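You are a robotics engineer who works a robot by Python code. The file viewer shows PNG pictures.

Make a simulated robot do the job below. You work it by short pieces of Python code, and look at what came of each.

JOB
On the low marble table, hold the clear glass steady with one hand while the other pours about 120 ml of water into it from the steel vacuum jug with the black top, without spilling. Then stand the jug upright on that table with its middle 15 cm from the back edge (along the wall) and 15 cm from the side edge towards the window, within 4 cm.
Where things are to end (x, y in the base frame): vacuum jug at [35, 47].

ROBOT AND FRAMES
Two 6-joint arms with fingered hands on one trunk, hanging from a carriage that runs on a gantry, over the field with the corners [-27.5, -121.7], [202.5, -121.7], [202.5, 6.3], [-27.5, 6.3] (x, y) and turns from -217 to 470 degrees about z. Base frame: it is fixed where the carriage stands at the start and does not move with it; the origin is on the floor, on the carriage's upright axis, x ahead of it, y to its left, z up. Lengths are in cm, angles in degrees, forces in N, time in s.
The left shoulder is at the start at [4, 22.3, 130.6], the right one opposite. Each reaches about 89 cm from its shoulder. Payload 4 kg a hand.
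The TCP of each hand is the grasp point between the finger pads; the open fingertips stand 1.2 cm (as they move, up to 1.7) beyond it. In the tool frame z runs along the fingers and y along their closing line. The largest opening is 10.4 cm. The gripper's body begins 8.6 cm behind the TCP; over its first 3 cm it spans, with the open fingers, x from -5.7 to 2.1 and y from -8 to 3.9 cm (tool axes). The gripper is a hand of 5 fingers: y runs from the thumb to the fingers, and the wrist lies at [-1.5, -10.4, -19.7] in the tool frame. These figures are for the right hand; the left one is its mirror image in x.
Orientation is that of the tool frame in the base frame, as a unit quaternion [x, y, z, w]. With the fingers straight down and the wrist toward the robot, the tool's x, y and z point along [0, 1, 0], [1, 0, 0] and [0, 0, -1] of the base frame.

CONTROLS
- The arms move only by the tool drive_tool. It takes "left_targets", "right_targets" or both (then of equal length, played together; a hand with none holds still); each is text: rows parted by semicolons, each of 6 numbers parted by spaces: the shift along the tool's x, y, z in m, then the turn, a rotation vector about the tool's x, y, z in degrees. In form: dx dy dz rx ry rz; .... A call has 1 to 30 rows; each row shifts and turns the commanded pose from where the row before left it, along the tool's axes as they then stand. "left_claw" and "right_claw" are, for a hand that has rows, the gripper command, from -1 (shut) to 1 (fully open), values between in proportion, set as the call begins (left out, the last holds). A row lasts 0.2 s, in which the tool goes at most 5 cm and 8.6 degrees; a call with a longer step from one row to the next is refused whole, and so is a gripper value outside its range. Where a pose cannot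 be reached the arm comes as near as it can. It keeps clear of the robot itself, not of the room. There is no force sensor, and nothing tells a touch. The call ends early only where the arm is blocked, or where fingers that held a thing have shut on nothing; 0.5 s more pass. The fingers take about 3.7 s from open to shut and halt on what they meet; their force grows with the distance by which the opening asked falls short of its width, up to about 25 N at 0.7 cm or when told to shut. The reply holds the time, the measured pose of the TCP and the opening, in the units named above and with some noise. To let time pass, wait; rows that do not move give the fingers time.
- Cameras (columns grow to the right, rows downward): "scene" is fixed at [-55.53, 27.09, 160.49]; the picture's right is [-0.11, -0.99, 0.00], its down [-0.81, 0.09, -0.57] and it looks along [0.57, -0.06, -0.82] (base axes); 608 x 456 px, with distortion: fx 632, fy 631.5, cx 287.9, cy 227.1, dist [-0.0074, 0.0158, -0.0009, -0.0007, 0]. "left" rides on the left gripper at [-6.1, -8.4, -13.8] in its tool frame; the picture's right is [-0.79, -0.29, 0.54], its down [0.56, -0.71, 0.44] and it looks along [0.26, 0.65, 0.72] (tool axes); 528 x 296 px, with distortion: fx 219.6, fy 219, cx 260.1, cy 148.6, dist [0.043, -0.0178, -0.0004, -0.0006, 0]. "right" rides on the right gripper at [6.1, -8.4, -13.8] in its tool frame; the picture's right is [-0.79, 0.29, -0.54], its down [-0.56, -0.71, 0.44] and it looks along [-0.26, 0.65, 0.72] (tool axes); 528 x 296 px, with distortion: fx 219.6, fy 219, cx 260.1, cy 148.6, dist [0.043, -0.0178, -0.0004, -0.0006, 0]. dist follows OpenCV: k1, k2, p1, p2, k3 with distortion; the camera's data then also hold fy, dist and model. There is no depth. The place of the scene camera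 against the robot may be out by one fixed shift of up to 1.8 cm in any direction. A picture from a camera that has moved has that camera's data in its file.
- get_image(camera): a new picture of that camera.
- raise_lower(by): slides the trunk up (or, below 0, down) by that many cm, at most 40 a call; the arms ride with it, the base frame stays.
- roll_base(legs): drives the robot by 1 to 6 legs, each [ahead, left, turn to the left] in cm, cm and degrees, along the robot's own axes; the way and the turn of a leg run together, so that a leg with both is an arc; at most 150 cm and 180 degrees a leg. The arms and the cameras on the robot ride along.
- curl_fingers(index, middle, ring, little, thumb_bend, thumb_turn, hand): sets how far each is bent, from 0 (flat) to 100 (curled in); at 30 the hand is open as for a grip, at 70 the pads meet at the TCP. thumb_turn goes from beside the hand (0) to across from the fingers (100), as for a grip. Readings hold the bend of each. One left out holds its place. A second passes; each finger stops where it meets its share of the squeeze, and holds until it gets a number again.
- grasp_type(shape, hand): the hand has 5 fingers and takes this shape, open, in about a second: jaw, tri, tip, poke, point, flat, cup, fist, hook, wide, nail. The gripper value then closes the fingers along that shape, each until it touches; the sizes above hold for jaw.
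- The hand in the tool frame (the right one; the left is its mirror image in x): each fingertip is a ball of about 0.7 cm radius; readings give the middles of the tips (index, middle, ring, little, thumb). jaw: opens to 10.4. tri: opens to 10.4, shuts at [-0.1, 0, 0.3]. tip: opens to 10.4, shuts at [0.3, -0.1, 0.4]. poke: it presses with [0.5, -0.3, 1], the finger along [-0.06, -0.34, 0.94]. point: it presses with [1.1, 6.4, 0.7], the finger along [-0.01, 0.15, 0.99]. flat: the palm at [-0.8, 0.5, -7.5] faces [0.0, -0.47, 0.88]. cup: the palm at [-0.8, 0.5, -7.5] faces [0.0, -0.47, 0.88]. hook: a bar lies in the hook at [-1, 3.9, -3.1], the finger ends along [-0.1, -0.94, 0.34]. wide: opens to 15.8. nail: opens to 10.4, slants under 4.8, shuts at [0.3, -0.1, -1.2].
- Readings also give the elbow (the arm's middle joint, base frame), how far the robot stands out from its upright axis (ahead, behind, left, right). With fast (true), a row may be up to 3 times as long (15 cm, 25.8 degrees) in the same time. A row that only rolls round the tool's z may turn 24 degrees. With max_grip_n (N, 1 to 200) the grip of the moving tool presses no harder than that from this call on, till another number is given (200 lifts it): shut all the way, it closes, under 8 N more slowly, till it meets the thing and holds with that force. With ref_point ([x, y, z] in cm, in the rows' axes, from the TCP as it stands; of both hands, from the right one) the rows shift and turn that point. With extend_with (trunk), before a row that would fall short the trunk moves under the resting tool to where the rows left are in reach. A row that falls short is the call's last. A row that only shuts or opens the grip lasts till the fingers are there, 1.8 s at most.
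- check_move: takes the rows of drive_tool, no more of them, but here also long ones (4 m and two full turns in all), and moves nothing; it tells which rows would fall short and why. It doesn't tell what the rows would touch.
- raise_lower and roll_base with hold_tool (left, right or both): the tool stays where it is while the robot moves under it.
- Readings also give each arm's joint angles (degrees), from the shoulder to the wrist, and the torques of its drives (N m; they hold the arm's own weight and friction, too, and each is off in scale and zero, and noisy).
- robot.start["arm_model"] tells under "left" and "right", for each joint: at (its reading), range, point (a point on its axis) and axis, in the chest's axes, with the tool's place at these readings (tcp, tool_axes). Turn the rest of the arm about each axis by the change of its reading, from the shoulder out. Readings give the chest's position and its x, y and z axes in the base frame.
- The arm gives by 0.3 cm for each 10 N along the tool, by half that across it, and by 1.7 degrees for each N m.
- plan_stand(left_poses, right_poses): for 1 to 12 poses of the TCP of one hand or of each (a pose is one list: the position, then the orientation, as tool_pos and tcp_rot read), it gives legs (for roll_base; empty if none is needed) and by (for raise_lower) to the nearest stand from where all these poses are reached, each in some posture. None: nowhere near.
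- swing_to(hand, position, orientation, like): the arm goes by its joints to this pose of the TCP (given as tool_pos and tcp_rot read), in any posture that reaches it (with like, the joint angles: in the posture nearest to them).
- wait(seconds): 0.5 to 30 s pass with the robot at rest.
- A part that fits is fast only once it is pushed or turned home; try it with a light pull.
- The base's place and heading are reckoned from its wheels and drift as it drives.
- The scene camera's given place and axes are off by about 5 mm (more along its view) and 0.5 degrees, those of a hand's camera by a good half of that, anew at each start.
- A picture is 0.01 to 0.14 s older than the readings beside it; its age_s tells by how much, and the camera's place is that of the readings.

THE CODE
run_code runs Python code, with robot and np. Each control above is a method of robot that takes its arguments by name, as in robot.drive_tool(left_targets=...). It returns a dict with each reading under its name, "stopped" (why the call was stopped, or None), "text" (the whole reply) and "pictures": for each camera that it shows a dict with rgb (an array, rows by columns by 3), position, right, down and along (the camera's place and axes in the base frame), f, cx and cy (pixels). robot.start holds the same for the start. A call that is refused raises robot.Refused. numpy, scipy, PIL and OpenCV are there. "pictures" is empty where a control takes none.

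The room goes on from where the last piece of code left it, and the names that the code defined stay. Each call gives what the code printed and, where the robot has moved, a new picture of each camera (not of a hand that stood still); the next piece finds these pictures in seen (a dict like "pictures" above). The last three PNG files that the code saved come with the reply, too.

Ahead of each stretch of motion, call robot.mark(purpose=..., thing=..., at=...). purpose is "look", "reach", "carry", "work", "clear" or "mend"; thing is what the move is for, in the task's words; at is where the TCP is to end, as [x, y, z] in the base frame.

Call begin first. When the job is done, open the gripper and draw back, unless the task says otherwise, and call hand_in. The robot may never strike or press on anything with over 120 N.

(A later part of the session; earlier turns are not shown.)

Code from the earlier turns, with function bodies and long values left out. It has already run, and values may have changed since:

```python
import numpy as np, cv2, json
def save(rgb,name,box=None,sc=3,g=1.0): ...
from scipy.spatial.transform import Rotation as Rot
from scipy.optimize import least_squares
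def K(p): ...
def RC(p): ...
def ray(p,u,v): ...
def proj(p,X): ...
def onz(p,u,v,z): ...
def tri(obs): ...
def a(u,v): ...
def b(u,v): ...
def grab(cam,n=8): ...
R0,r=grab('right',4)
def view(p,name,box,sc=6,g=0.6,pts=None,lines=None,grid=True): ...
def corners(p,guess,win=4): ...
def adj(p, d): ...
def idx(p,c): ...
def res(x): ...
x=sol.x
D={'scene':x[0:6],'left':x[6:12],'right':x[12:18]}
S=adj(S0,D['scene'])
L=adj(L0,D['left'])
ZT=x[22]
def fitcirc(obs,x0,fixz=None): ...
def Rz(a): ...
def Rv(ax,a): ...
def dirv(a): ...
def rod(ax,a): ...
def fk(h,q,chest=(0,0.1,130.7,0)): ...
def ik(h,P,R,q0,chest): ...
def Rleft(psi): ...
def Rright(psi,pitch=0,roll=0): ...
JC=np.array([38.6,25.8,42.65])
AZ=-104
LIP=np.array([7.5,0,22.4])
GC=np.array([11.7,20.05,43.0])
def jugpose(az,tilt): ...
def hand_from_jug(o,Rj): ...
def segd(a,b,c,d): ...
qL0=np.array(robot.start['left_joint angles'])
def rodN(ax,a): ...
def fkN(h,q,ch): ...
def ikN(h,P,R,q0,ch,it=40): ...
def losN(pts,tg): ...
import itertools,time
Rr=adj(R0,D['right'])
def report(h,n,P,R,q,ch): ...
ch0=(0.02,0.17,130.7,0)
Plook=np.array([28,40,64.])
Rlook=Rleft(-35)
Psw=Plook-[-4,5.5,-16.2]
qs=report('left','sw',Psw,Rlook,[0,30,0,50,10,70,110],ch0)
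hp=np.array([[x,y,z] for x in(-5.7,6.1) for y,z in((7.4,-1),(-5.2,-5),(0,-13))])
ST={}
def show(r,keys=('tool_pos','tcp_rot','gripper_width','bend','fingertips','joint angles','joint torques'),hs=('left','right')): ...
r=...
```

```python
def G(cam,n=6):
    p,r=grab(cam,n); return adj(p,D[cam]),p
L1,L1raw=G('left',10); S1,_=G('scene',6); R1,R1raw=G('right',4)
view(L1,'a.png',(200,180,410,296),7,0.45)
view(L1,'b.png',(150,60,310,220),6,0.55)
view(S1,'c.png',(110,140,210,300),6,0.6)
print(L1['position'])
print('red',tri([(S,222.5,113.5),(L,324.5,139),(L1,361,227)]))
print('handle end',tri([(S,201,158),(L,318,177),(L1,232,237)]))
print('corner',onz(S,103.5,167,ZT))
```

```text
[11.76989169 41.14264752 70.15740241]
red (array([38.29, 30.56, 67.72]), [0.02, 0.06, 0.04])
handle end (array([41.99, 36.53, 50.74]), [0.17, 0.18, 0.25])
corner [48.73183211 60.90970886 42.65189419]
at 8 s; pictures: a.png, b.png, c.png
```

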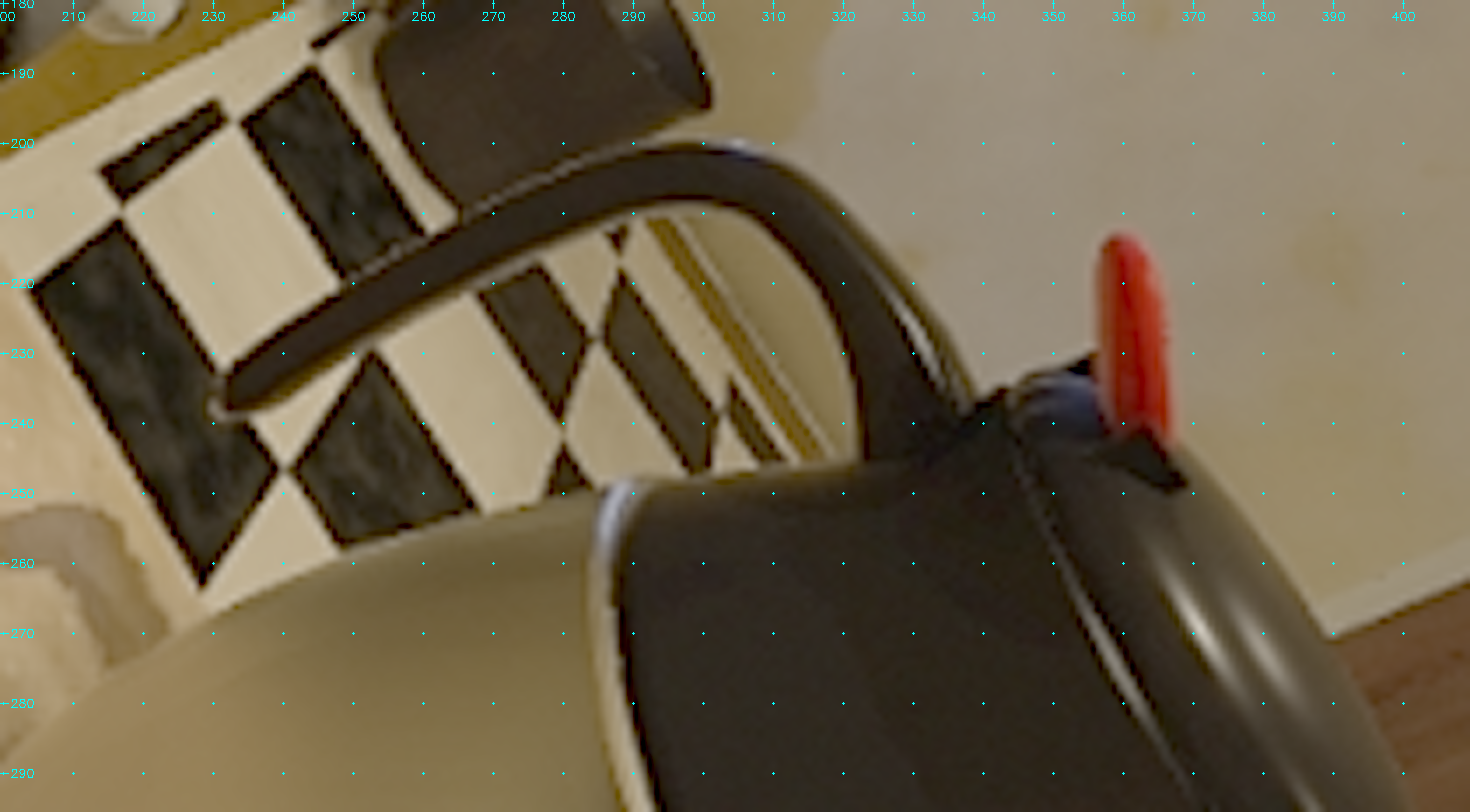

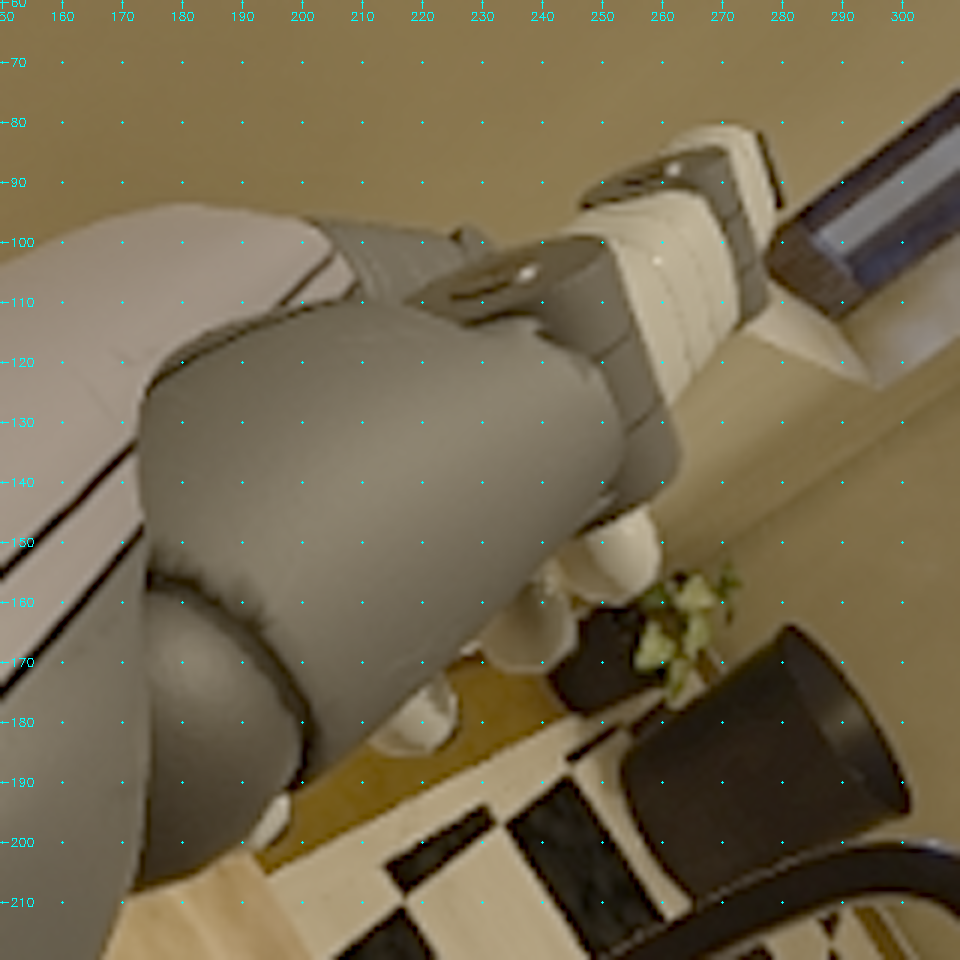

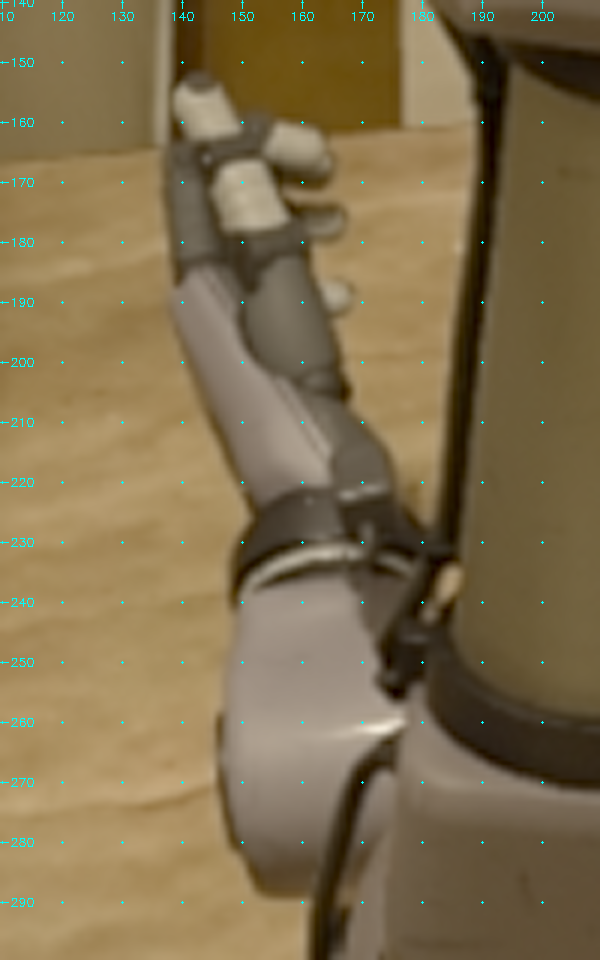

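```python
ringobs=[(S,[(222,145),(226,153.5),(235,159.3),(248,161.5),(260,159.5),(269,152),(273.3,142)]),(L,[(333,160),(340,169),(350,174.5),(364,176.6),(380,173),(393,163),(400,151),(401,141),(397,132)]),(L1,[(291.5,249.5),(288.5,256),(287.5,265),(288,275),(290,286),(292.5,294)])]
lidobs=[(S,[(226,120),(232,130),(247,134.5),(260,131),(267,120)]),(L,[(334,148),(342,152),(353,153.7),(365,151),(377,143),(385,132),(387,121),(383,111)]),(L1,[(343,238),(345,246),(350,257),(356,270),(363,282),(371,294)])]
def circ(c,r,z,n=240):
    t=np.linspace(0,2*np.pi,n); return np.c_[c[0]+r*np.cos(t),c[1]+r*np.sin(t),np.full(n,z)]
def pdist(uv,pts):
    a=uv[:-1][None];b=uv[1:][None];p=np.array(pts,float)[:,None]
    t=np.clip(((p-a)*(b-a)).sum(2)/np.maximum(((b-a)**2).sum(2),1e-9),0,1)
    return np.linalg.norm(a+(b-a)*t[...,None]-p,axis=2).min(1)
def fitc(obs,x0):
    f=lambda x:np.concatenate([pdist(proj(p,circ(x,x[2],x[3])),pts) for p,pts in obs])
    s=least_squares(f,x0); return s.x.round(2),s.fun.round(1)
print(fitc(ringobs,[38,25.8,5.6,59])); print(fitc(lidobs,[38,25.8,4.4,66]))
print([onz(L1,u,v,0).round(1) for u,v in corners(L1,[(239.5,246.5),(280,241),(284,228)],3)])
ox,oy,tt,sz=x[18:22]
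gi=np.array(list(itertools.product(range(-8,7),range(-6,3))))
GRID=np.c_[gi*sz@np.array([[np.cos(tt),np.sin(tt)],[-np.sin(tt),np.cos(tt)]])+[ox,oy],np.zeros(len(gi))]
def vis(p,X): 
    Xc=(X-p['position'])@RC(p).T; return X[(Xc[:,2]>0)&(np.abs(Xc[:,0])<1.2*Xc[:,2])&(np.abs(Xc[:,1])<.7*Xc[:,2])]
view(L1,'a.png',(180,170,400,296),6,0.45,pts=vis(L1,GRID))
view(R1,'b.png',(0,0,330,296),4,0.6,pts=vis(R1,GRID))
```

```text
(array([38.64, 25.83,  5.66, 58.38]), array([0.2, 0.1, 0. , 0. , 0.5, 0.6, 0.5, 0.5, 0.3, 0.2, 0.1, 0. , 0.7, 0.3, 0.6, 0.6, 0.1, 0.8, 0.4, 0.2, 0.6, 0.3]))
(array([38.68, 25.76,  4.47, 65.24]), array([0.9, 0.8, 0.2, 0. , 0.9, 0.3, 0.4, 0.8, 0.5, 0.4, 0.6, 0.1, 1. , 0.2, 0.2, 0. , 0.5, 0.2, 0.4]))
[array([122.7,  16.6,   0. ]), array([171.3,  -5.4,   0. ]), array([195.1,  -4.5,   0. ])]
at 8 s; pictures: a.png, b.png
```

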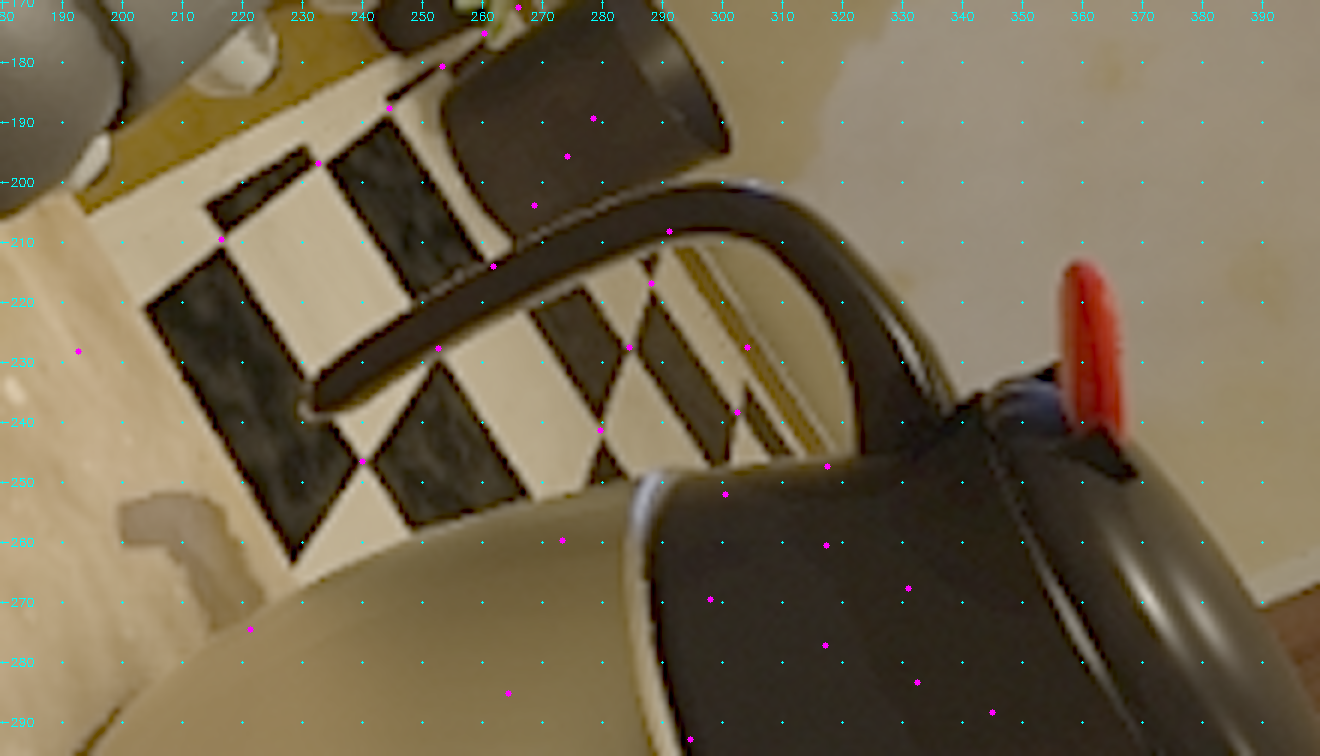

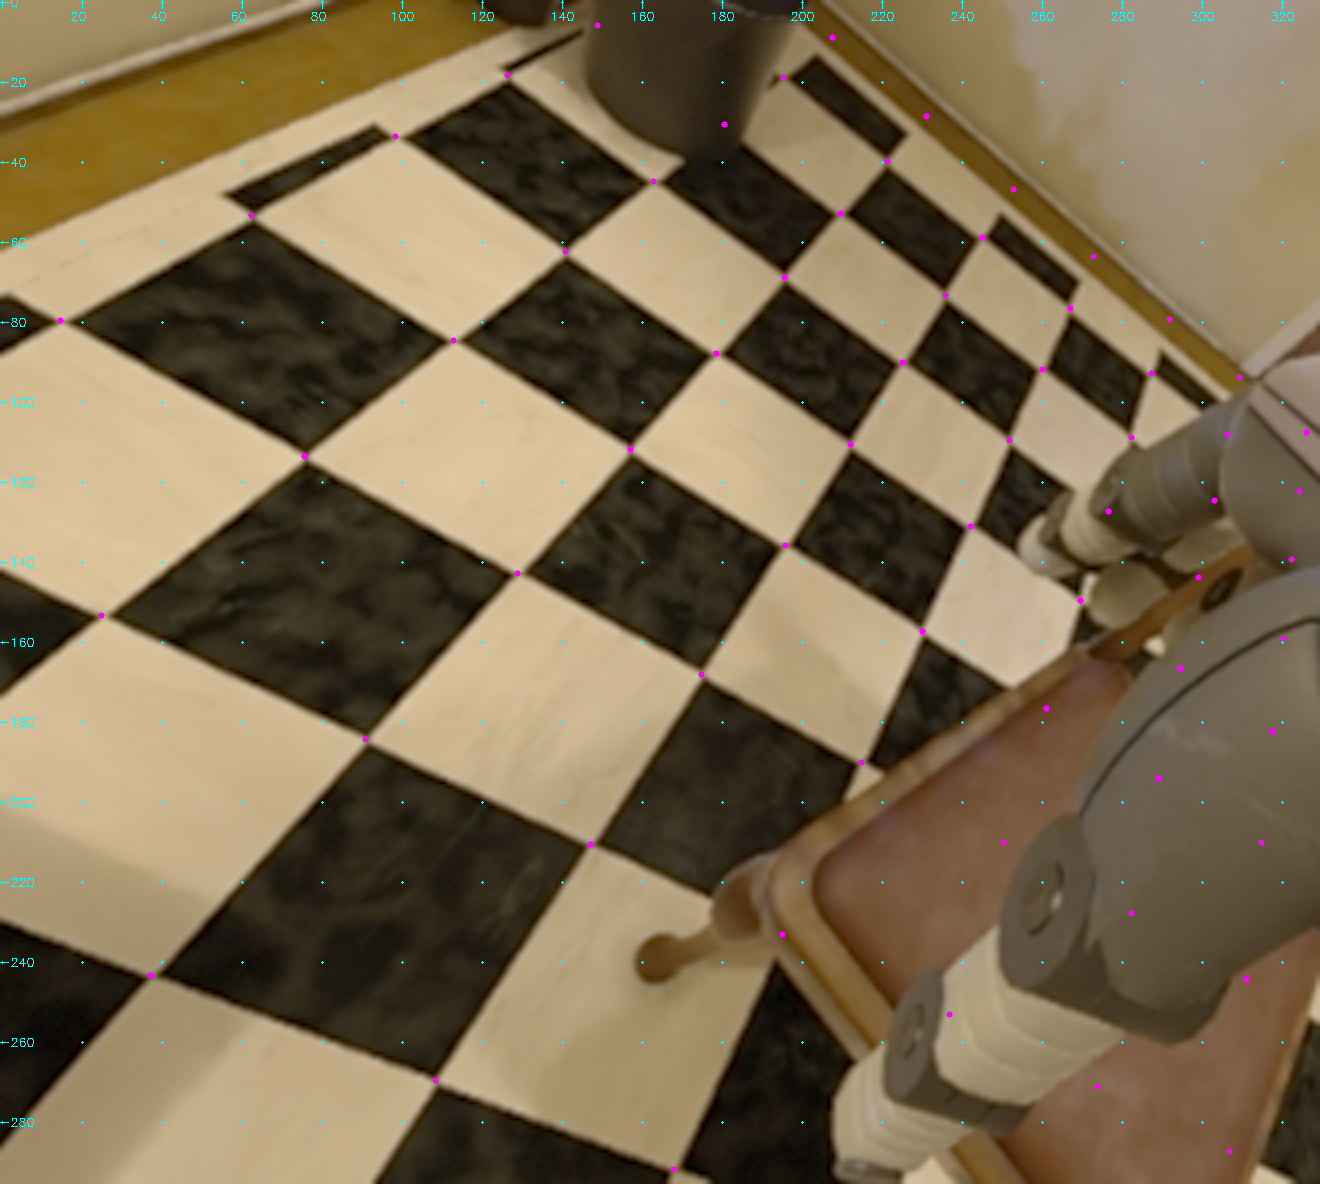

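```python
JC=np.array([38.65,25.8,ZT])
def onplane(p,u,v,o,n):
    c,d=ray(p,u,v); return c+d*((o-c)@n)/(d@n)
outer=[(339,237),(333,226),(326,216),(318,207),(310,202),(300,199.7),(290,200.7),(280,203.8),(266,210),(250,219),(240,225.5),(232,232),(229,238)]
inner=[(323,245),(322,233),(319,223),(314,215.5),(307,210),(298,208),(288,210),(277,215),(266,220.7),(253,228),(242,235.5),(233,240)]
for h in(71,):
    n=dirv(h+90)
    O=np.array([onplane(L1,u,v,JC,n) for u,v in outer]); In=np.array([onplane(L1,u,v,JC,n) for u,v in inner])
    print('outer',np.c_[(O-JC)@dirv(h),O[:,2]].round(2).tolist()); print('inner',np.c_[(In-JC)@dirv(h),In[:,2]].round(2).tolist())
def prof(p,pts,zs,c=JC):
    return [round(min(np.linalg.norm(onz(p,u,v,z)[:2]-c[:2]) for u,v in pts),2) for z in zs]
def dens(pts,n=8):
    pts=np.array(pts,float); return np.concatenate([np.linspace(pts[i],pts[i+1],n) for i in range(len(pts)-1)])
zs=np.arange(43,66,1.)
p1=prof(L1,dens([(192,296),(200,288),(215,277),(230,267),(248,258.5),(268,253),(286,249),(300,247.5),(323,245.3)]),zs)
p2=prof(L,dens([(335,170),(341,182),(349,193),(358,200),(370,205.5),(383,207),(396,205),(408,198),(415,188),(418,175),(417,161),(411,147),(403,137)]),zs)
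p3=prof(S,dens([(221,146),(218,158),(217,172),(219,187),(224,198),(234,206.5),(250,210),(265,207.5),(276,199),(281.5,187),(283,174),(281.5,160),(278,148)]),zs)
print(np.c_[zs,p1,p2,p3])
ln=[O+n*w for w in(-.9,.9)]+[In+n*w for w in(-.9,.9)]+[np.array([JC+[0,0,22.6]+dirv(h)*9,JC+[0,0,22.6]-dirv(h)*7.5])]
view(L,'a.png',(290,90,435,215),8,0.5,lines=ln); view(S,'b.png',(185,90,305,220),8,0.5,lines=ln)
```

```text
outer [[4.44, 64.68], [5.82, 64.75], [7.22, 64.64], [8.64, 64.34], [9.69, 63.75], [10.62, 62.69], [11.19, 61.36], [11.54, 59.83], [11.83, 57.46], [11.93, 54.5], [11.88, 52.53], [11.68, 50.82], [11.14, 49.96]]
inner [[4.46, 62.41], [5.7, 63.07], [6.89, 63.38], [7.97, 63.3], [9.0, 62.84], [9.8, 61.87], [10.25, 60.46], [10.42, 58.66], [10.52, 56.75], [10.58, 54.37], [10.47, 52.21], [10.58, 50.49]]
[[43.    7.    6.97  6.83]
 [44.    7.13  7.12  7.19]
 [45.    7.23  7.25  7.38]
 [46.    7.32  7.32  7.46]
 [47.    7.38  7.29  7.51]
 [48.    7.44  7.25  7.5 ]
 [49.    7.46  7.21  7.47]
 [50.    7.4   7.15  7.36]
 [51.    7.35  7.04  7.22]
 [52.    7.24  6.94  7.09]
 [53.    7.04  6.83  6.9 ]
 [54.    6.85  6.73  6.65]
 [55.    6.64  6.63  6.4 ]
 [56.    6.41  6.44  6.15]
 [57.    6.17  6.28  5.95]
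 [58.    5.88  6.17  5.89]
 [59.    5.55  6.1   5.97]
 [60.    5.23  6.08  6.19]
 [61.    4.87  6.11  6.54]
 [62.    4.56  6.19  6.99]
 [63.    5.12  6.31  7.52]
 [64.    7.85  6.48  8.13]
 [65.   11.31  6.69  8.79]]
at 8 s; pictures: a.png, b.png
```

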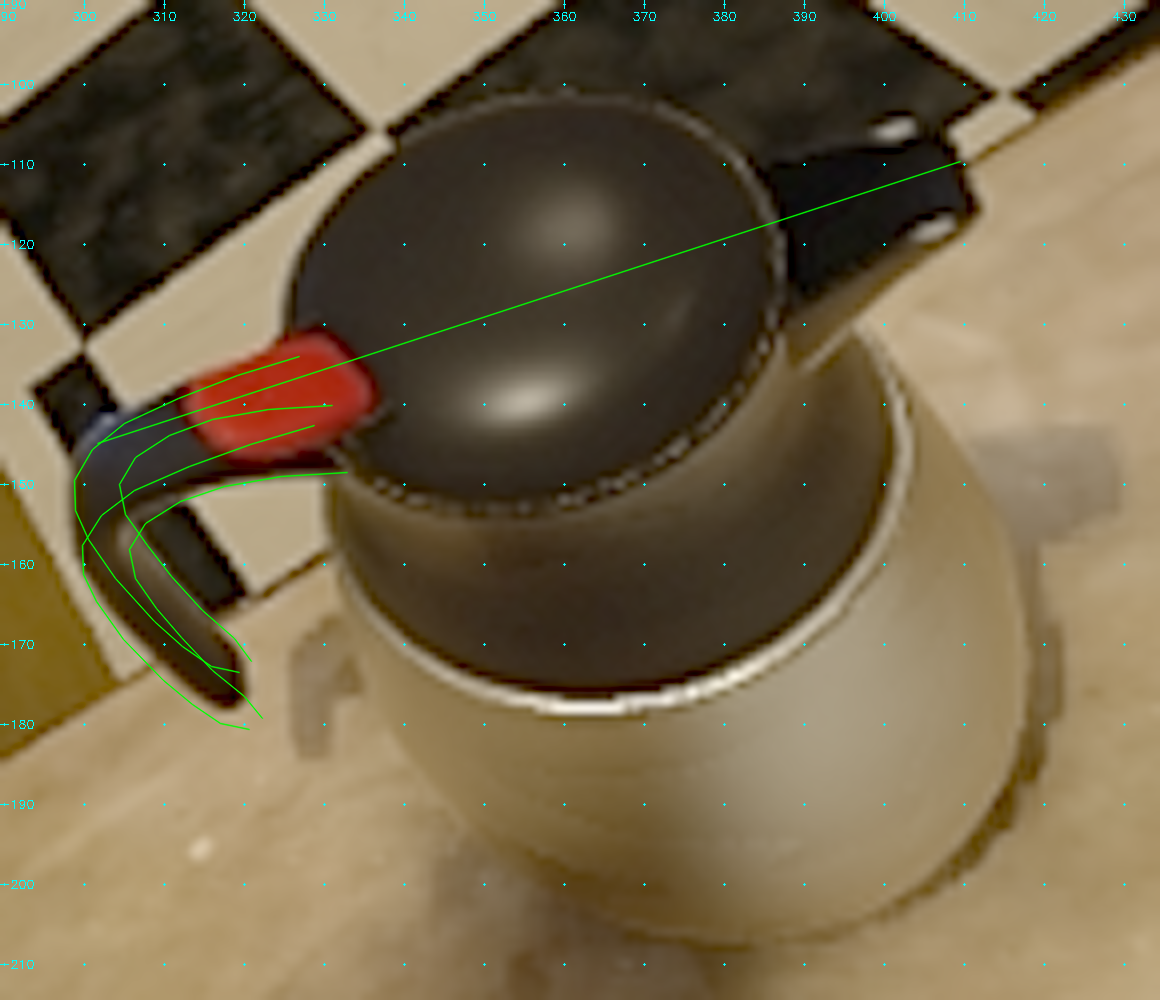

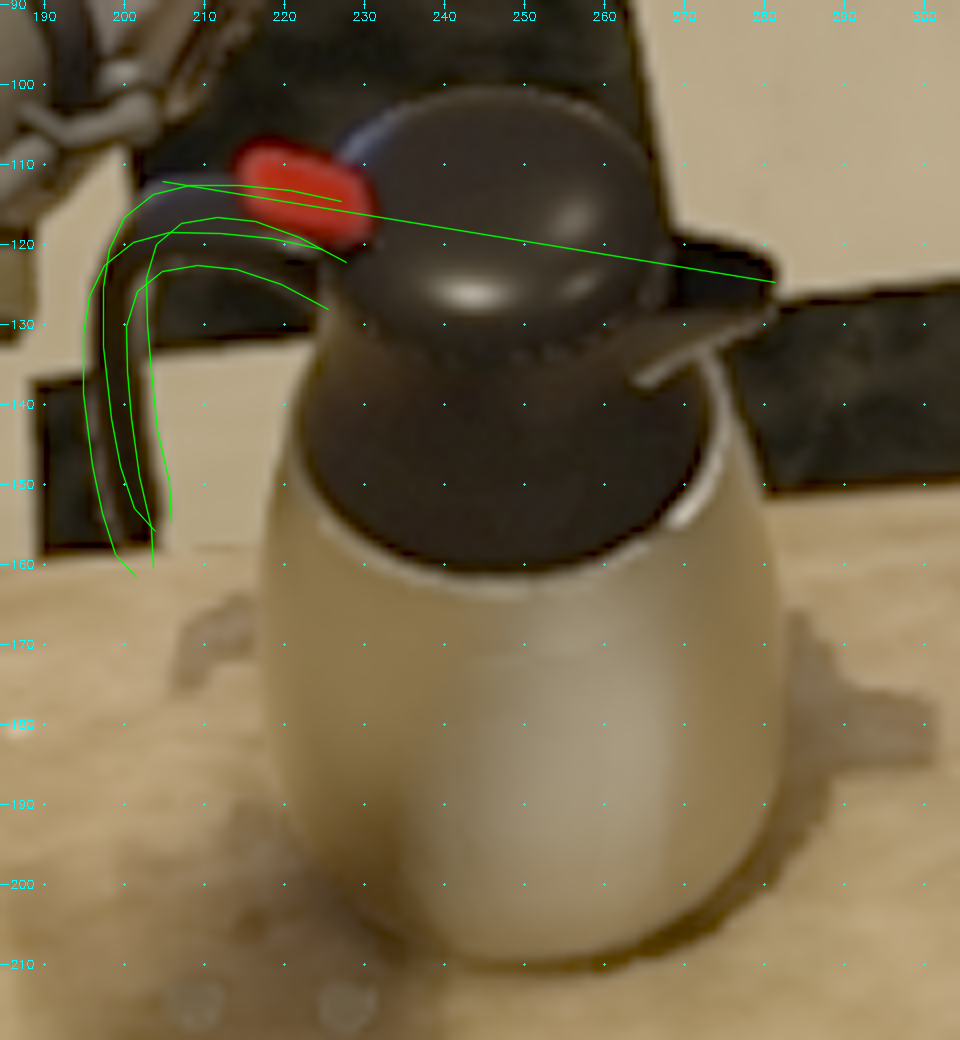

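```python
from scipy.interpolate import CubicSpline, PchipInterpolator
from scipy.spatial.transform import Slerp
def pose(h,r=None):
    r=r or ST; return np.array(r[h+'_tool_pos'],float),Rot.from_quat(r[h+'_tcp_rot']).as_matrix()
PL,RL=pose('left')
def an(t): return np.array([t[0],.882*(t[1]-.5)+.471*(t[2]+7.5),-.471*(t[1]-.5)+.882*(t[2]+7.5)])
def xan(x_,a,n): return np.array([x_,.5+.882*a-.471*n,-7.5+.471*a+.882*n])
for nm,s_,l_ in(('thumb mcp',(154,181),(243,124)),('thumb ip',(149,164),(263,100)),('thumb base',(162,205),(178,180)),('tip',(142.5,155.5),(270,92))):
    X,e=tri([(S1,*s_),(L1,*l_)]); print(nm,an(RL.T@(X-PL)).round(1),e)
AZ=-110
def rows(cur,poses):
    P,R=cur; o=[]
    for P2,R2 in poses:
        o.append(np.r_[R.T@(P2-P)/100,np.degrees(Rot.from_matrix(R.T@R2).as_rotvec())]); P,R=P2,R2
    return np.array(o)
def txt(o): return '; '.join(' '.join(f'{v:.5f}' for v in r) for r in o)
def ease(n):
    s=np.arange(1,n+1)/n; return s*s*(3-2*s)
HC=JC+11.17*dirv(AZ+180); HC[2]=57
def lhand(dyaw,a,n,dz=0,tilt=3):
    R=Rz(AZ+dyaw)@Rv([0,1,0],tilt)@Rleft(28.1); return HC+[0,0,dz]-R@xan(3.3,a,n),R
CMD={'left':pose('left'),'right':pose('right')}
def blend(A,B,s,mid=None):
    sl=Slerp([0,1],Rot.from_matrix([A[1],B[1]])); M=(A[0]+B[0])/2 if mid is None else np.array(mid,float)
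    return [((1-t)**2*A[0]+2*t*(1-t)*M+t*t*B[0],sl(min(t,1)).as_matrix()) for t in s]
RG=Rright(100,22); PG=GC+[0,0,6.4]
pl=blend(CMD['left'],lhand(14,0.8,7,0.3,1),ease(30),mid=[36,37,62])
pr=blend(CMD['right'],(PG-11*RG[:,2],RG),ease(30),mid=[22,-15,68])
def chest(): return (*ST['chest position'],ST['robot x, y, heading'][2])
def sim(h,ps,ev=3):
    q=np.array(ST[h+'_joint angles'])
    for i,(P,R) in enumerate(ps):
        if i%ev==ev-1 or i==len(ps)-1: q=report(h,f'{i} {P.round(0)}',P,R,q,chest())
        else: q=ikN(h,P,R,q,[chest()])[0][0]
    o=rows(CMD[h],ps); print('max step',np.linalg.norm(o[:,:3],axis=1).max().round(4),np.linalg.norm(o[:,3:],axis=1).max().round(1))
sim('left',pl); sim('right',pr)
print([an(R.T@(HC-P)).round(1)[1:].tolist() for P,R in pl[::3]])
print(robot.check_move(left_targets=txt(rows(CMD['left'],pl)),right_targets=txt(rows(CMD['right'],pr)))['text'])
```

```text
thumb mcp [-3.4 -0.   0.5] [0.21, 0.21]
thumb ip [-4.5  3.3  1. ] [0.07, 0.07]
thumb base [-1.7 -4.7 -0.4] [0.29, 0.29]
tip [-5.   5.5  1.1] [0.15, 0.15]
2 [29. 40. 64.] [-32.  12.   0.  82.  12.  40.  91.] e [0.] m [34.] elb [-15.  35.  84.] fe [ 7. 37. 62.] wr [ 6. 43. 62.] los [10.]
5 [30. 39. 63.] [-30.  13.   0.  79.   8.  41.  95.] e [0.] m [36.] elb [-14.  35.  84.] fe [ 8. 37. 61.] wr [ 8. 43. 62.] los [11.]
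8 [32. 39. 63.] [-26.  13.   0.  74.   1.  42. 101.] e [0.] m [36.] elb [-12.  36.  83.] fe [ 9. 38. 60.] wr [10. 44. 62.] los [12.]
11 [34. 38. 63.] [-21.  14.   0.  68.  -6.  44. 107.] e [0.] m [37.] elb [-9. 36. 82.] fe [12. 39. 59.] wr [13. 45. 61.] los [12.]
14 [36. 38. 62.] [-15.  15.   0.  61. -14.  48. 113.] e [0.] m [38.] elb [-6. 36. 81.] fe [14. 41. 58.] wr [16. 46. 61.] los [14.]
17 [39. 37. 62.] [ -8.  15.   0.  52. -21.  53. 118.] e [0.] m [37.] elb [-2. 37. 81.] fe [17. 42. 57.] wr [19. 48. 60.] los [15.]
20 [41. 37. 61.] [ -1.  16.   0.  41. -27.  59. 121.] e [0.] m [26.] elb [ 2. 37. 81.] fe [20. 44. 57.] wr [22. 49. 60.] los [17.]
23 [43. 36. 61.] [  7.  16.   0.  30. -31.  65. 121.] e [0.] m [15.] elb [ 7. 37. 82.] fe [23. 45. 56.] wr [25. 50. 60.] los [20.]
26 [44. 36. 61.] [ 15.  16.   0.  16. -35.  72. 119.] e [0.] m [1.] elb [11. 37. 83.] fe [24. 46. 56.] wr [27. 50. 59.] los [23.]
29 [45. 36. 61.] [ 21.  16.   0.   4. -36.  77. 116.] e [0.05] m [-11.] elb [15. 37. 85.] fe [25. 46. 57.] wr [28. 50. 59.] los [24.]
max step 0.0087 1.6
2 [ 53. -36.  94.] [  36.   30.    0.  104.   33. -101.    8.] e [0.] m [14.] elb [ 20. -34.  92.] fe [ 42. -32. 113.] wr [ 43. -38. 114.] los [41.]
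5 [ 49. -32.  90.] [ 22.  36.   0. 117.  41. -96.  19.] e [0.] m [19.] elb [ 13. -37.  90.] fe [ 37. -31. 109.] wr [ 38. -37. 109.] los [41.]
8 [ 42. -27.  84.] [  2.  42.   0. 129.  46. -81.  31.] e [0.] m [15.] elb [  4. -40.  89.] fe [ 29. -29. 103.] wr [ 32. -34. 103.] los [41.]
11 [ 35. -21.  78.] [-16.  37.   0. 135.  42. -69.  32.] e [0.] m [9.] elb [ -5. -38.  87.] fe [ 22. -26.  96.] wr [ 25. -31.  95.] los [41.]
14 [ 28. -14.  71.] [-28.  20.   0. 135.  41. -63.  19.] e [0.] m [9.] elb [-13. -29.  84.] fe [ 17. -22.  89.] wr [ 19. -27.  87.] los [41.]
17 [23. -7. 65.] [-35.   6.   0. 128.  48. -58.   1.] e [0.] m [16.] elb [-17. -20.  85.] fe [ 14. -19.  83.] wr [ 14. -23.  79.] los [41.]
20 [18. -1. 60.] [-37.  -3.   0. 117.  59. -56. -16.] e [0.] m [20.] elb [-18. -15.  85.] fe [ 12. -16.  77.] wr [ 10. -19.  71.] los [38.]
23 [16.  5. 57.] [-35.  -7.   0. 104.  70. -56. -29.] e [0.] m [16.] elb [-17. -12.  85.] fe [ 10. -13.  71.] wr [  8. -15.  65.] los [35.]
26 [14.  9. 54.] [-32.  -9.   0.  93.  77. -56. -38.] e [0.] m [14.] elb [-16. -11.  84.] fe [ 10. -11.  66.] wr [  7. -12.  61.] los [32.]
29 [13. 10. 54.] [-31. -10.   0.  89.  80. -56. -41.] e [0.] m [13.] elb [-15. -11.  84.] fe [ 10. -10.  65.] wr [  6. -10.  60.] los [31.]
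max step 0.0392 3.4
[[14.2, 16.6], [14.0, 15.8], [13.3, 14.2], [12.1, 12.3], [10.4, 10.4], [8.3, 8.8], [6.0, 7.7], [3.8, 7.1], [2.1, 7.0], [1.0, 7.0]]
every row is in reach
left fingertips at the last pose, as now bent (base frame): [[47.2, 38.8, 61.7], [47.8, 38.4, 59.8], [47.0, 38.8, 57.9], [45.6, 39.7, 56.0], [47.6, 41.7, 65.7]]
right fingertips at the last pose, as now bent (base frame): [[19.1, 11.7, 54.4], [19.3, 11.0, 52.4], [19.5, 9.9, 50.6], [19.5, 7.3, 49.1], [7.6, 9.1, 53.4]]
at 8 s; pictures: scene
```

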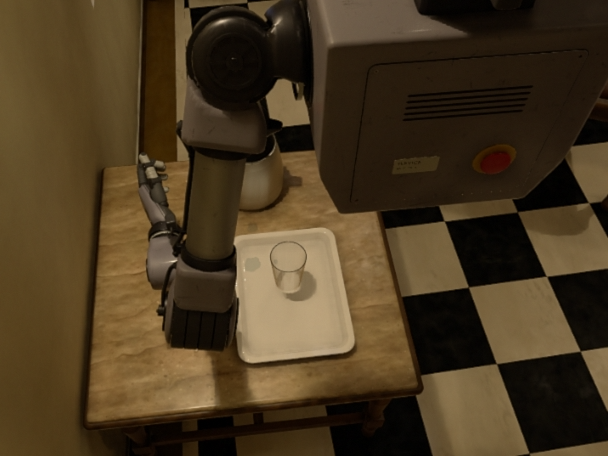

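```python
def drive(left=None,right=None,quiet=False,**kw):
    a={}
    if left is not None: a['left_targets']=txt(rows(CMD['left'],left))
    if right is not None: a['right_targets']=txt(rows(CMD['right'],right))
    r=robot.drive_tool(**a,**kw)
    hs=[h for h,p in(('left',left),('right',right)) if p is not None]
    if quiet: ST.update({k:v for k,v in r.items() if k!='pictures'})
    else: show(r,hs=hs)
    for h,p in(('left',left),('right',right)):
        if p is None: continue
        CMD[h]=p[-1] if not r['stopped'] else pose(h)
        P,R=pose(h)
        if not quiet: print(h,'err',(P-p[-1][0]).round(2),np.degrees(Rot.from_matrix(R@p[-1][1].T).as_rotvec()).round(2))
    if r['stopped']: print(r['text'])
    return r
robot.mark(purpose='reach',thing='vacuum jug',at=lhand(0,2,1.0,.3)[0].round(1).tolist())
r=robot.raise_lower(by=-3); show(r,keys=('tool_pos','tcp_rot'))
CMD={'left':pose('left'),'right':pose('right')}
A=CMD['left']; B=lhand(12,0.8,6.2,0.3,1)
pl=blend(A,B,ease(30),mid=[38,38.5,60.8])
print([an(R.T@(HC-P)).round(1)[1:].tolist() for P,R in pl[::2]])
mn=min(np.hypot(*(an(R.T@(HC-P))[1:]-t)) for P,R in pl for t in([5.23,3.87],[5.89,4.17],[3.53,3.23],[7,3.8])); print('clear',mn)
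pr=blend(CMD['right'],(PG-13*RG[:,2]+[0,0,0.5],RG),ease(30),mid=[22,-14,62])
sim('left',pl,10); sim('right',pr,5)
c=robot.check_move(left_targets=txt(rows(CMD['left'],pl)),right_targets=txt(rows(CMD['right'],pr)))['text']; print(c)
if mn>2.4 and c.startswith('every row'): r=drive(pl,pr)
```

```text
t 8.8 stopped None chest [-4.09, 5.41, 111.48] [-4.25, 5.51, -0.1]
left {'tool_pos': [27.93, 39.95, 60.99], 'tcp_rot': [0.212, 0.675, -0.212, 0.674]}
right {'tool_pos': [55.33, -37.15, 92.59], 'tcp_rot': [0.707, 0.707, 0.0, 0.0]}
[[14.4, 16.6], [14.1, 16.2], [13.6, 15.4], [12.8, 14.3], [11.9, 13.1], [10.7, 11.8], [9.4, 10.6], [8.1, 9.5], [6.6, 8.5], [5.2, 7.8], [3.9, 7.2], [2.8, 6.8], [1.9, 6.5], [1.2, 6.3], [0.8, 6.2]]
clear 3.5391797297707863
9 [33. 39. 61.] [-24.  15.   0.  74.  -1.  41. 104.] e [0.] m [38.] elb [-11.  36.  80.] fe [11. 39. 58.] wr [11. 45. 59.] los [12.]
19 [41. 37. 61.] [ -5.  17.   0.  51. -27.  54. 124.] e [0.] m [36.] elb [-0. 38. 78.] fe [20. 44. 56.] wr [22. 49. 59.] los [16.]
29 [45. 35. 61.] [  8.  17.   0.  34. -38.  65. 128.] e [0.] m [19.] elb [ 7. 38. 79.] fe [25. 46. 55.] wr [28. 50. 59.] los [20.]
max step 0.0088 1.7
4 [ 51. -34.  88.] [ 27.  33.   0. 112.  37. -98.  15.] e [0.] m [17.] elb [ 16. -36.  87.] fe [ 39. -31. 107.] wr [ 40. -37. 108.] los [40.]
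9 [ 40. -25.  78.] [ -4.  40.   0. 131.  43. -77.  31.] e [0.] m [13.] elb [  1. -39.  85.] fe [ 27. -27.  97.] wr [ 30. -33.  97.] los [40.]
14 [ 28. -14.  68.] [-28.  19.   0. 134.  41. -63.  18.] e [0.] m [10.] elb [-13. -28.  81.] fe [ 17. -22.  86.] wr [ 19. -27.  84.] los [40.]
19 [20. -3. 60.] [-37.   1.   0. 123.  55. -57.  -9.] e [0.] m [21.] elb [-18. -17.  82.] fe [ 12. -17.  77.] wr [ 12. -21.  72.] los [40.]
24 [15.  5. 56.] [-37.  -7.   0. 108.  70. -58. -26.] e [0.] m [16.] elb [-18. -13.  82.] fe [ 10. -13.  69.] wr [  8. -15.  64.] los [36.]
29 [14.  8. 55.] [-36. -10.   0. 101.  75. -59. -33.] e [0.] m [13.] elb [-17. -11.  82.] fe [  9. -12.  66.] wr [  7. -12.  61.] los [33.]
max step 0.0387 3.4
every row is in reach
left fingertips at the last pose, as now bent (base frame): [[47.3, 37.9, 61.5], [47.9, 37.5, 59.6], [47.1, 37.9, 57.7], [45.7, 38.9, 55.8], [47.8, 40.8, 65.6]]
right fingertips at the last pose, as now bent (base frame): [[19.3, 9.9, 55.6], [19.5, 9.3, 53.6], [19.7, 8.1, 51.8], [19.7, 5.5, 50.3], [7.8, 7.4, 54.6]]
t 15.4 stopped None chest [-4.1, 5.4, 111.47] [-4.25, 5.51, -0.1]
left {'tool_pos': [44.82, 35.34, 60.67], 'tcp_rot': [0.412, 0.58, -0.4, 0.578], 'gripper_width': 4.0, 'bend': [59.0, 53.0, 58.0, 68.0, 79.0, 13.0], 'fingertips': [[-0.93, 3.3, -1.61], [1.07, 3.74, -1.03], [2.96, 3.18, -1.62], [4.81, 2.1, -2.98], [-4.94, 4.79, -4.22]], 'joint angles': [8.1, 17.4, 0.0, 33.2, -37.7, 65.5, 127.5], 'joint torques': [9.47, 6.5, 0.19, 4.84, 0.22, 0.9, -0.1]}
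right {'tool_pos': [13.63, 8.3, 54.73], 'tcp_rot': [0.533, 0.636, 0.36, -0.425], 'gripper_width': 10.37, 'bend': [30.0, 30.0, 30.0, 30.0, 30.0, 98.0], 'fingertips': [[1.05, 5.79, 0.3], [-0.95, 5.91, 0.46], [-3.15, 5.87, 0.0], [-5.44, 5.52, -1.77], [-0.05, -5.85, 0.18]], 'joint angles': [-35.9, -9.7, 0.0, 100.8, 75.6, -58.4, -33.4], 'joint torques': [-3.51, -3.62, -0.1, 6.85, 0.65, -0.28, -0.07]}
left err [0.18 0.07 0.08] [-0.1  -0.28 -0.18]
right err [-0.16  0.12 -0.04] [-0.21 -0.32 -0.12]
at 15 s; pictures: scene, right, left
```

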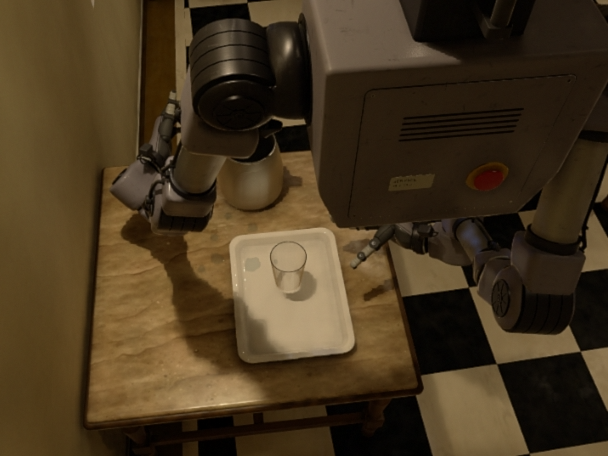

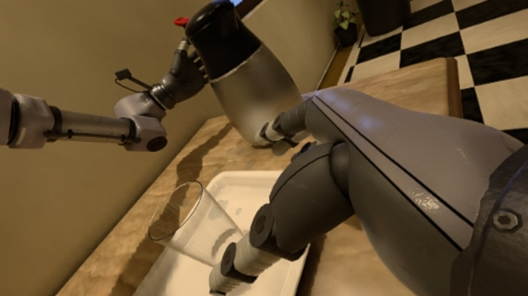

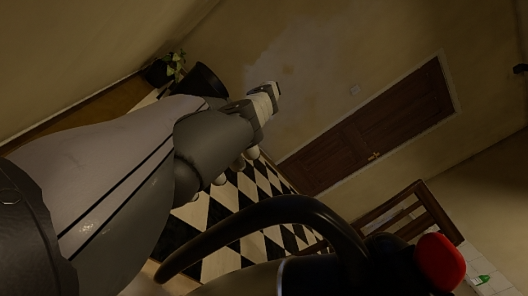

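```python
L2,L2raw=G('left',8); R2,R2raw=G('right',10); S2,_=G('scene',8)
hO=np.array([[4.44,64.68],[5.82,64.75],[7.22,64.64],[8.64,64.34],[9.69,63.75],[10.6,62.69],[11.15,61.36],[11.5,59.83],[11.8,57.46],[11.9,54.5],[11.85,52.53],[11.65,50.82],[11.14,50.1]])-[0,ZT]
hI=np.array([[4.46,62.41],[5.7,63.07],[6.89,63.38],[7.97,63.3],[9.0,62.84],[9.8,61.87],[10.25,60.46],[10.42,58.66],[10.52,56.75],[10.58,54.37],[10.5,52.21],[10.58,50.49]])-[0,ZT]
PROF=np.array([[0,6.7],[1.3,7.15],[3.3,7.35],[5.3,7.45],[8.3,7.3],[10.3,7.0],[12.3,6.6],[14.3,6.1],[15.75,5.66],[17.3,5.2],[19.3,4.55],[21,4.3],[22.6,4.47]])
def juglines(o,Rj):
    ls=[np.c_[-h[:,0],0*h[:,0],h[:,1]] for h in(hO,hI)]+[circ([0,0],PROF[i,1],PROF[i,0],60) for i in(0,3,8,12)]+[np.array([[0,0,22.6],[7.5,0,22.6]])]
    return [l@Rj.T+o for l in ls]
jl=juglines(JC,jugpose(AZ,0))
gl=[circ(GC,3.6,53.2),circ(GC,2.76,43.05)]
view(L2,'a.png',(130,120,480,296),4,0.5,lines=jl[:2])
view(R2,'b.png',(140,0,320,160),6,0.5,lines=jl)
view(R2,'c.png',(135,165,265,285),8,0.9,lines=gl)
```

```text
at 15 s; pictures: a.png, b.png, c.png
```

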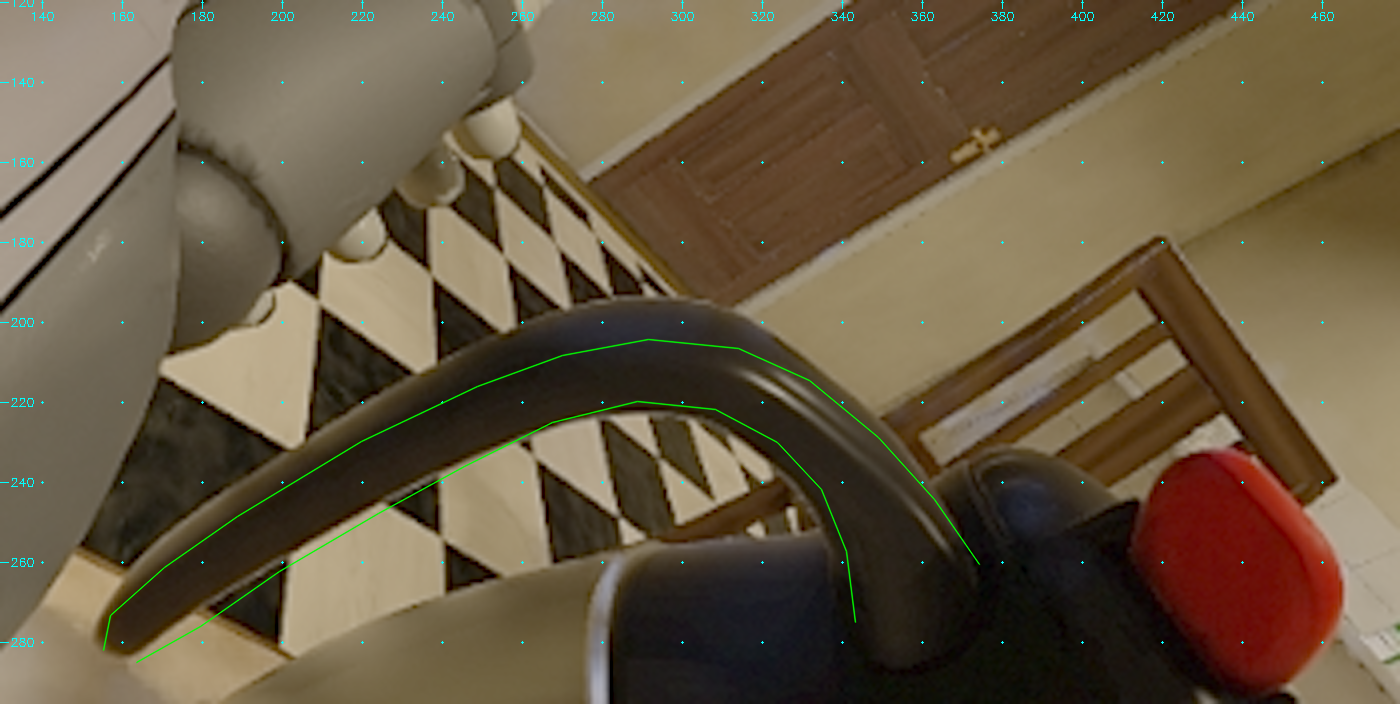

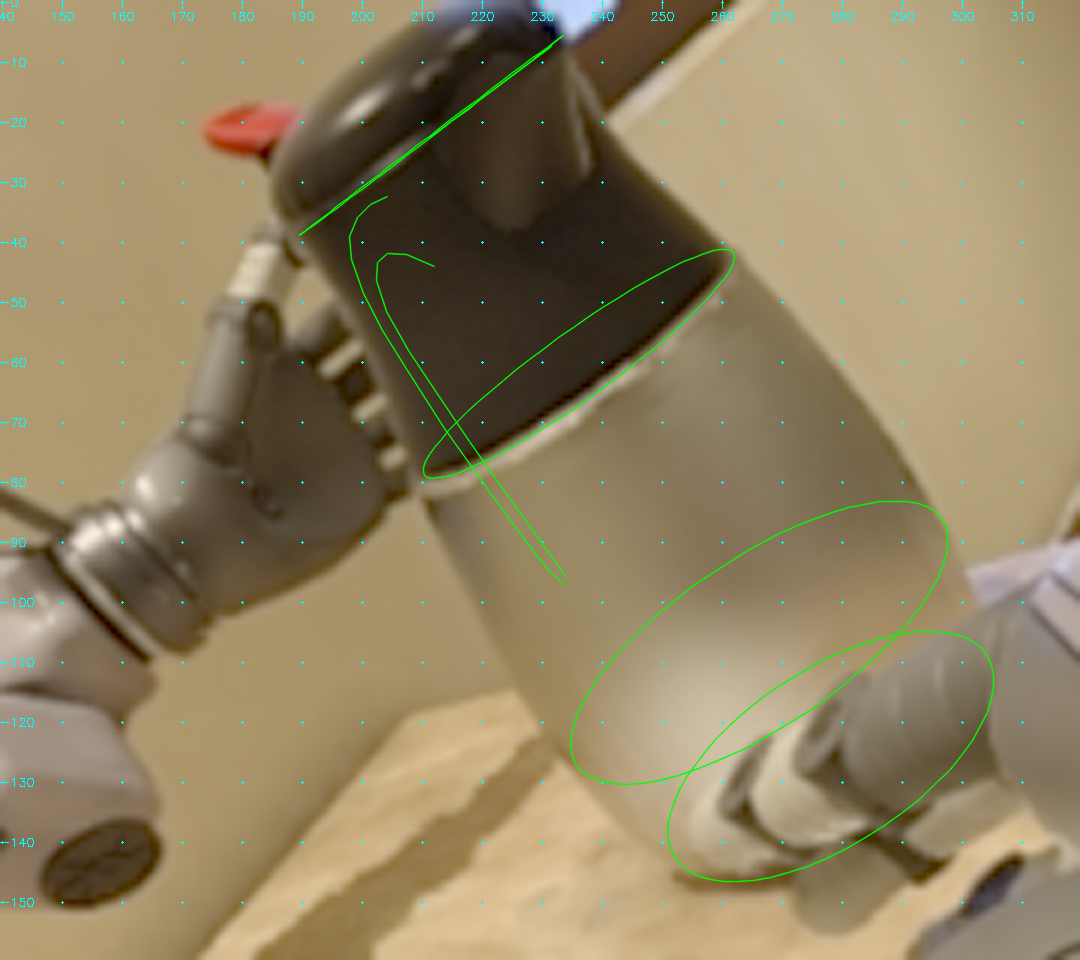

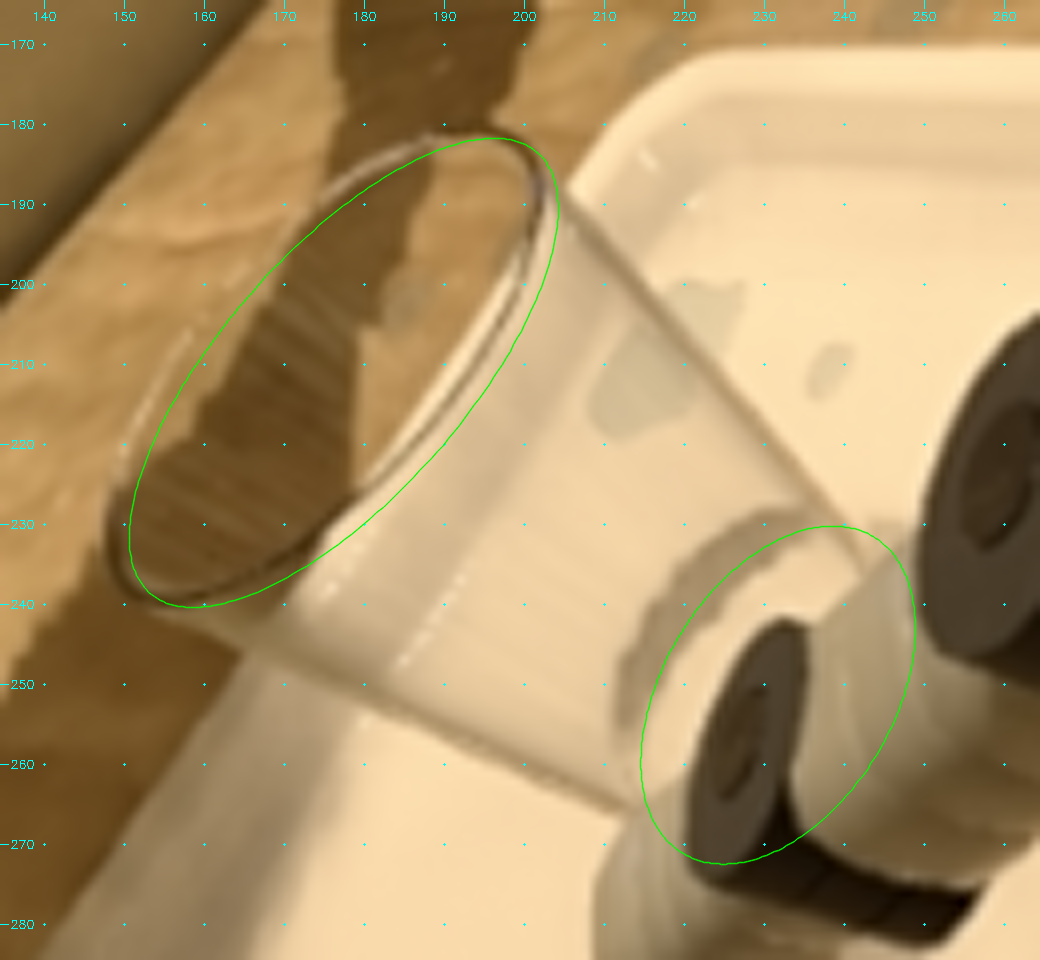

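```python
AZ=-111
HC=JC+11.27*dirv(AZ+180); HC[2]=57
cur=an(CMD['left'][1].T@(HC-CMD['left'][0])); print(cur)
kn=np.array([[13,cur[1],cur[2],cur[0]-3.3,1],[4,1.1,2.4,.3,2.5],[0,2.0,1.0,.3,3]])
f=PchipInterpolator([0,.68,1],kn)
pl=[lhand(*f(s_)) for s_ in ease(10)]
sim('left',pl,5)
robot.mark(purpose='reach',thing='vacuum jug',at=pl[-1][0].round(1).tolist())
r=drive(pl)
L3,_=G('left',4); R3,_=G('right',4)
jl=juglines(JC,jugpose(AZ,0))
view(L3,'a.png',(100,60,480,296),4,0.5,lines=jl)
view(R3,'b.png',(140,0,320,160),6,0.5,lines=jl)
```

```text
[3.60091841 1.01260932 6.14854059]
4 [44. 32. 60.] [  9.  17.   0.  33. -44.  68. 129.] e [0.] m [18.] elb [ 8. 38. 79.] fe [26. 45. 55.] wr [29. 49. 59.] los [20.]
9 [42. 30. 60.] [  8.  17.   0.  34. -49.  72. 129.] e [0.] m [19.] elb [ 7. 38. 79.] fe [25. 45. 55.] wr [29. 49. 59.] los [20.]
max step 0.0088 2.0
t 17.7 stopped None chest [-4.12, 5.41, 111.47] [-4.25, 5.51, -0.1]
left {'tool_pos': [41.62, 30.24, 60.25], 'tcp_rot': [0.485, 0.536, -0.45, 0.524], 'gripper_width': 4.0, 'bend': [59.0, 53.0, 58.0, 68.0, 79.0, 13.0], 'fingertips': [[-0.93, 3.3, -1.61], [1.07, 3.74, -1.03], [2.96, 3.18, -1.62], [4.81, 2.1, -2.98], [-4.94, 4.79, -4.22]], 'joint angles': [7.6, 16.7, 0.0, 34.0, -49.1, 72.3, 129.4], 'joint torques': [9.22, 5.69, 0.24, 4.71, 0.48, 0.88, -0.1]}
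left err [ 0.07 -0.07 -0.04] [-0.03 -0.08  0.07]
at 18 s; pictures: scene, left, a.png, b.png
```

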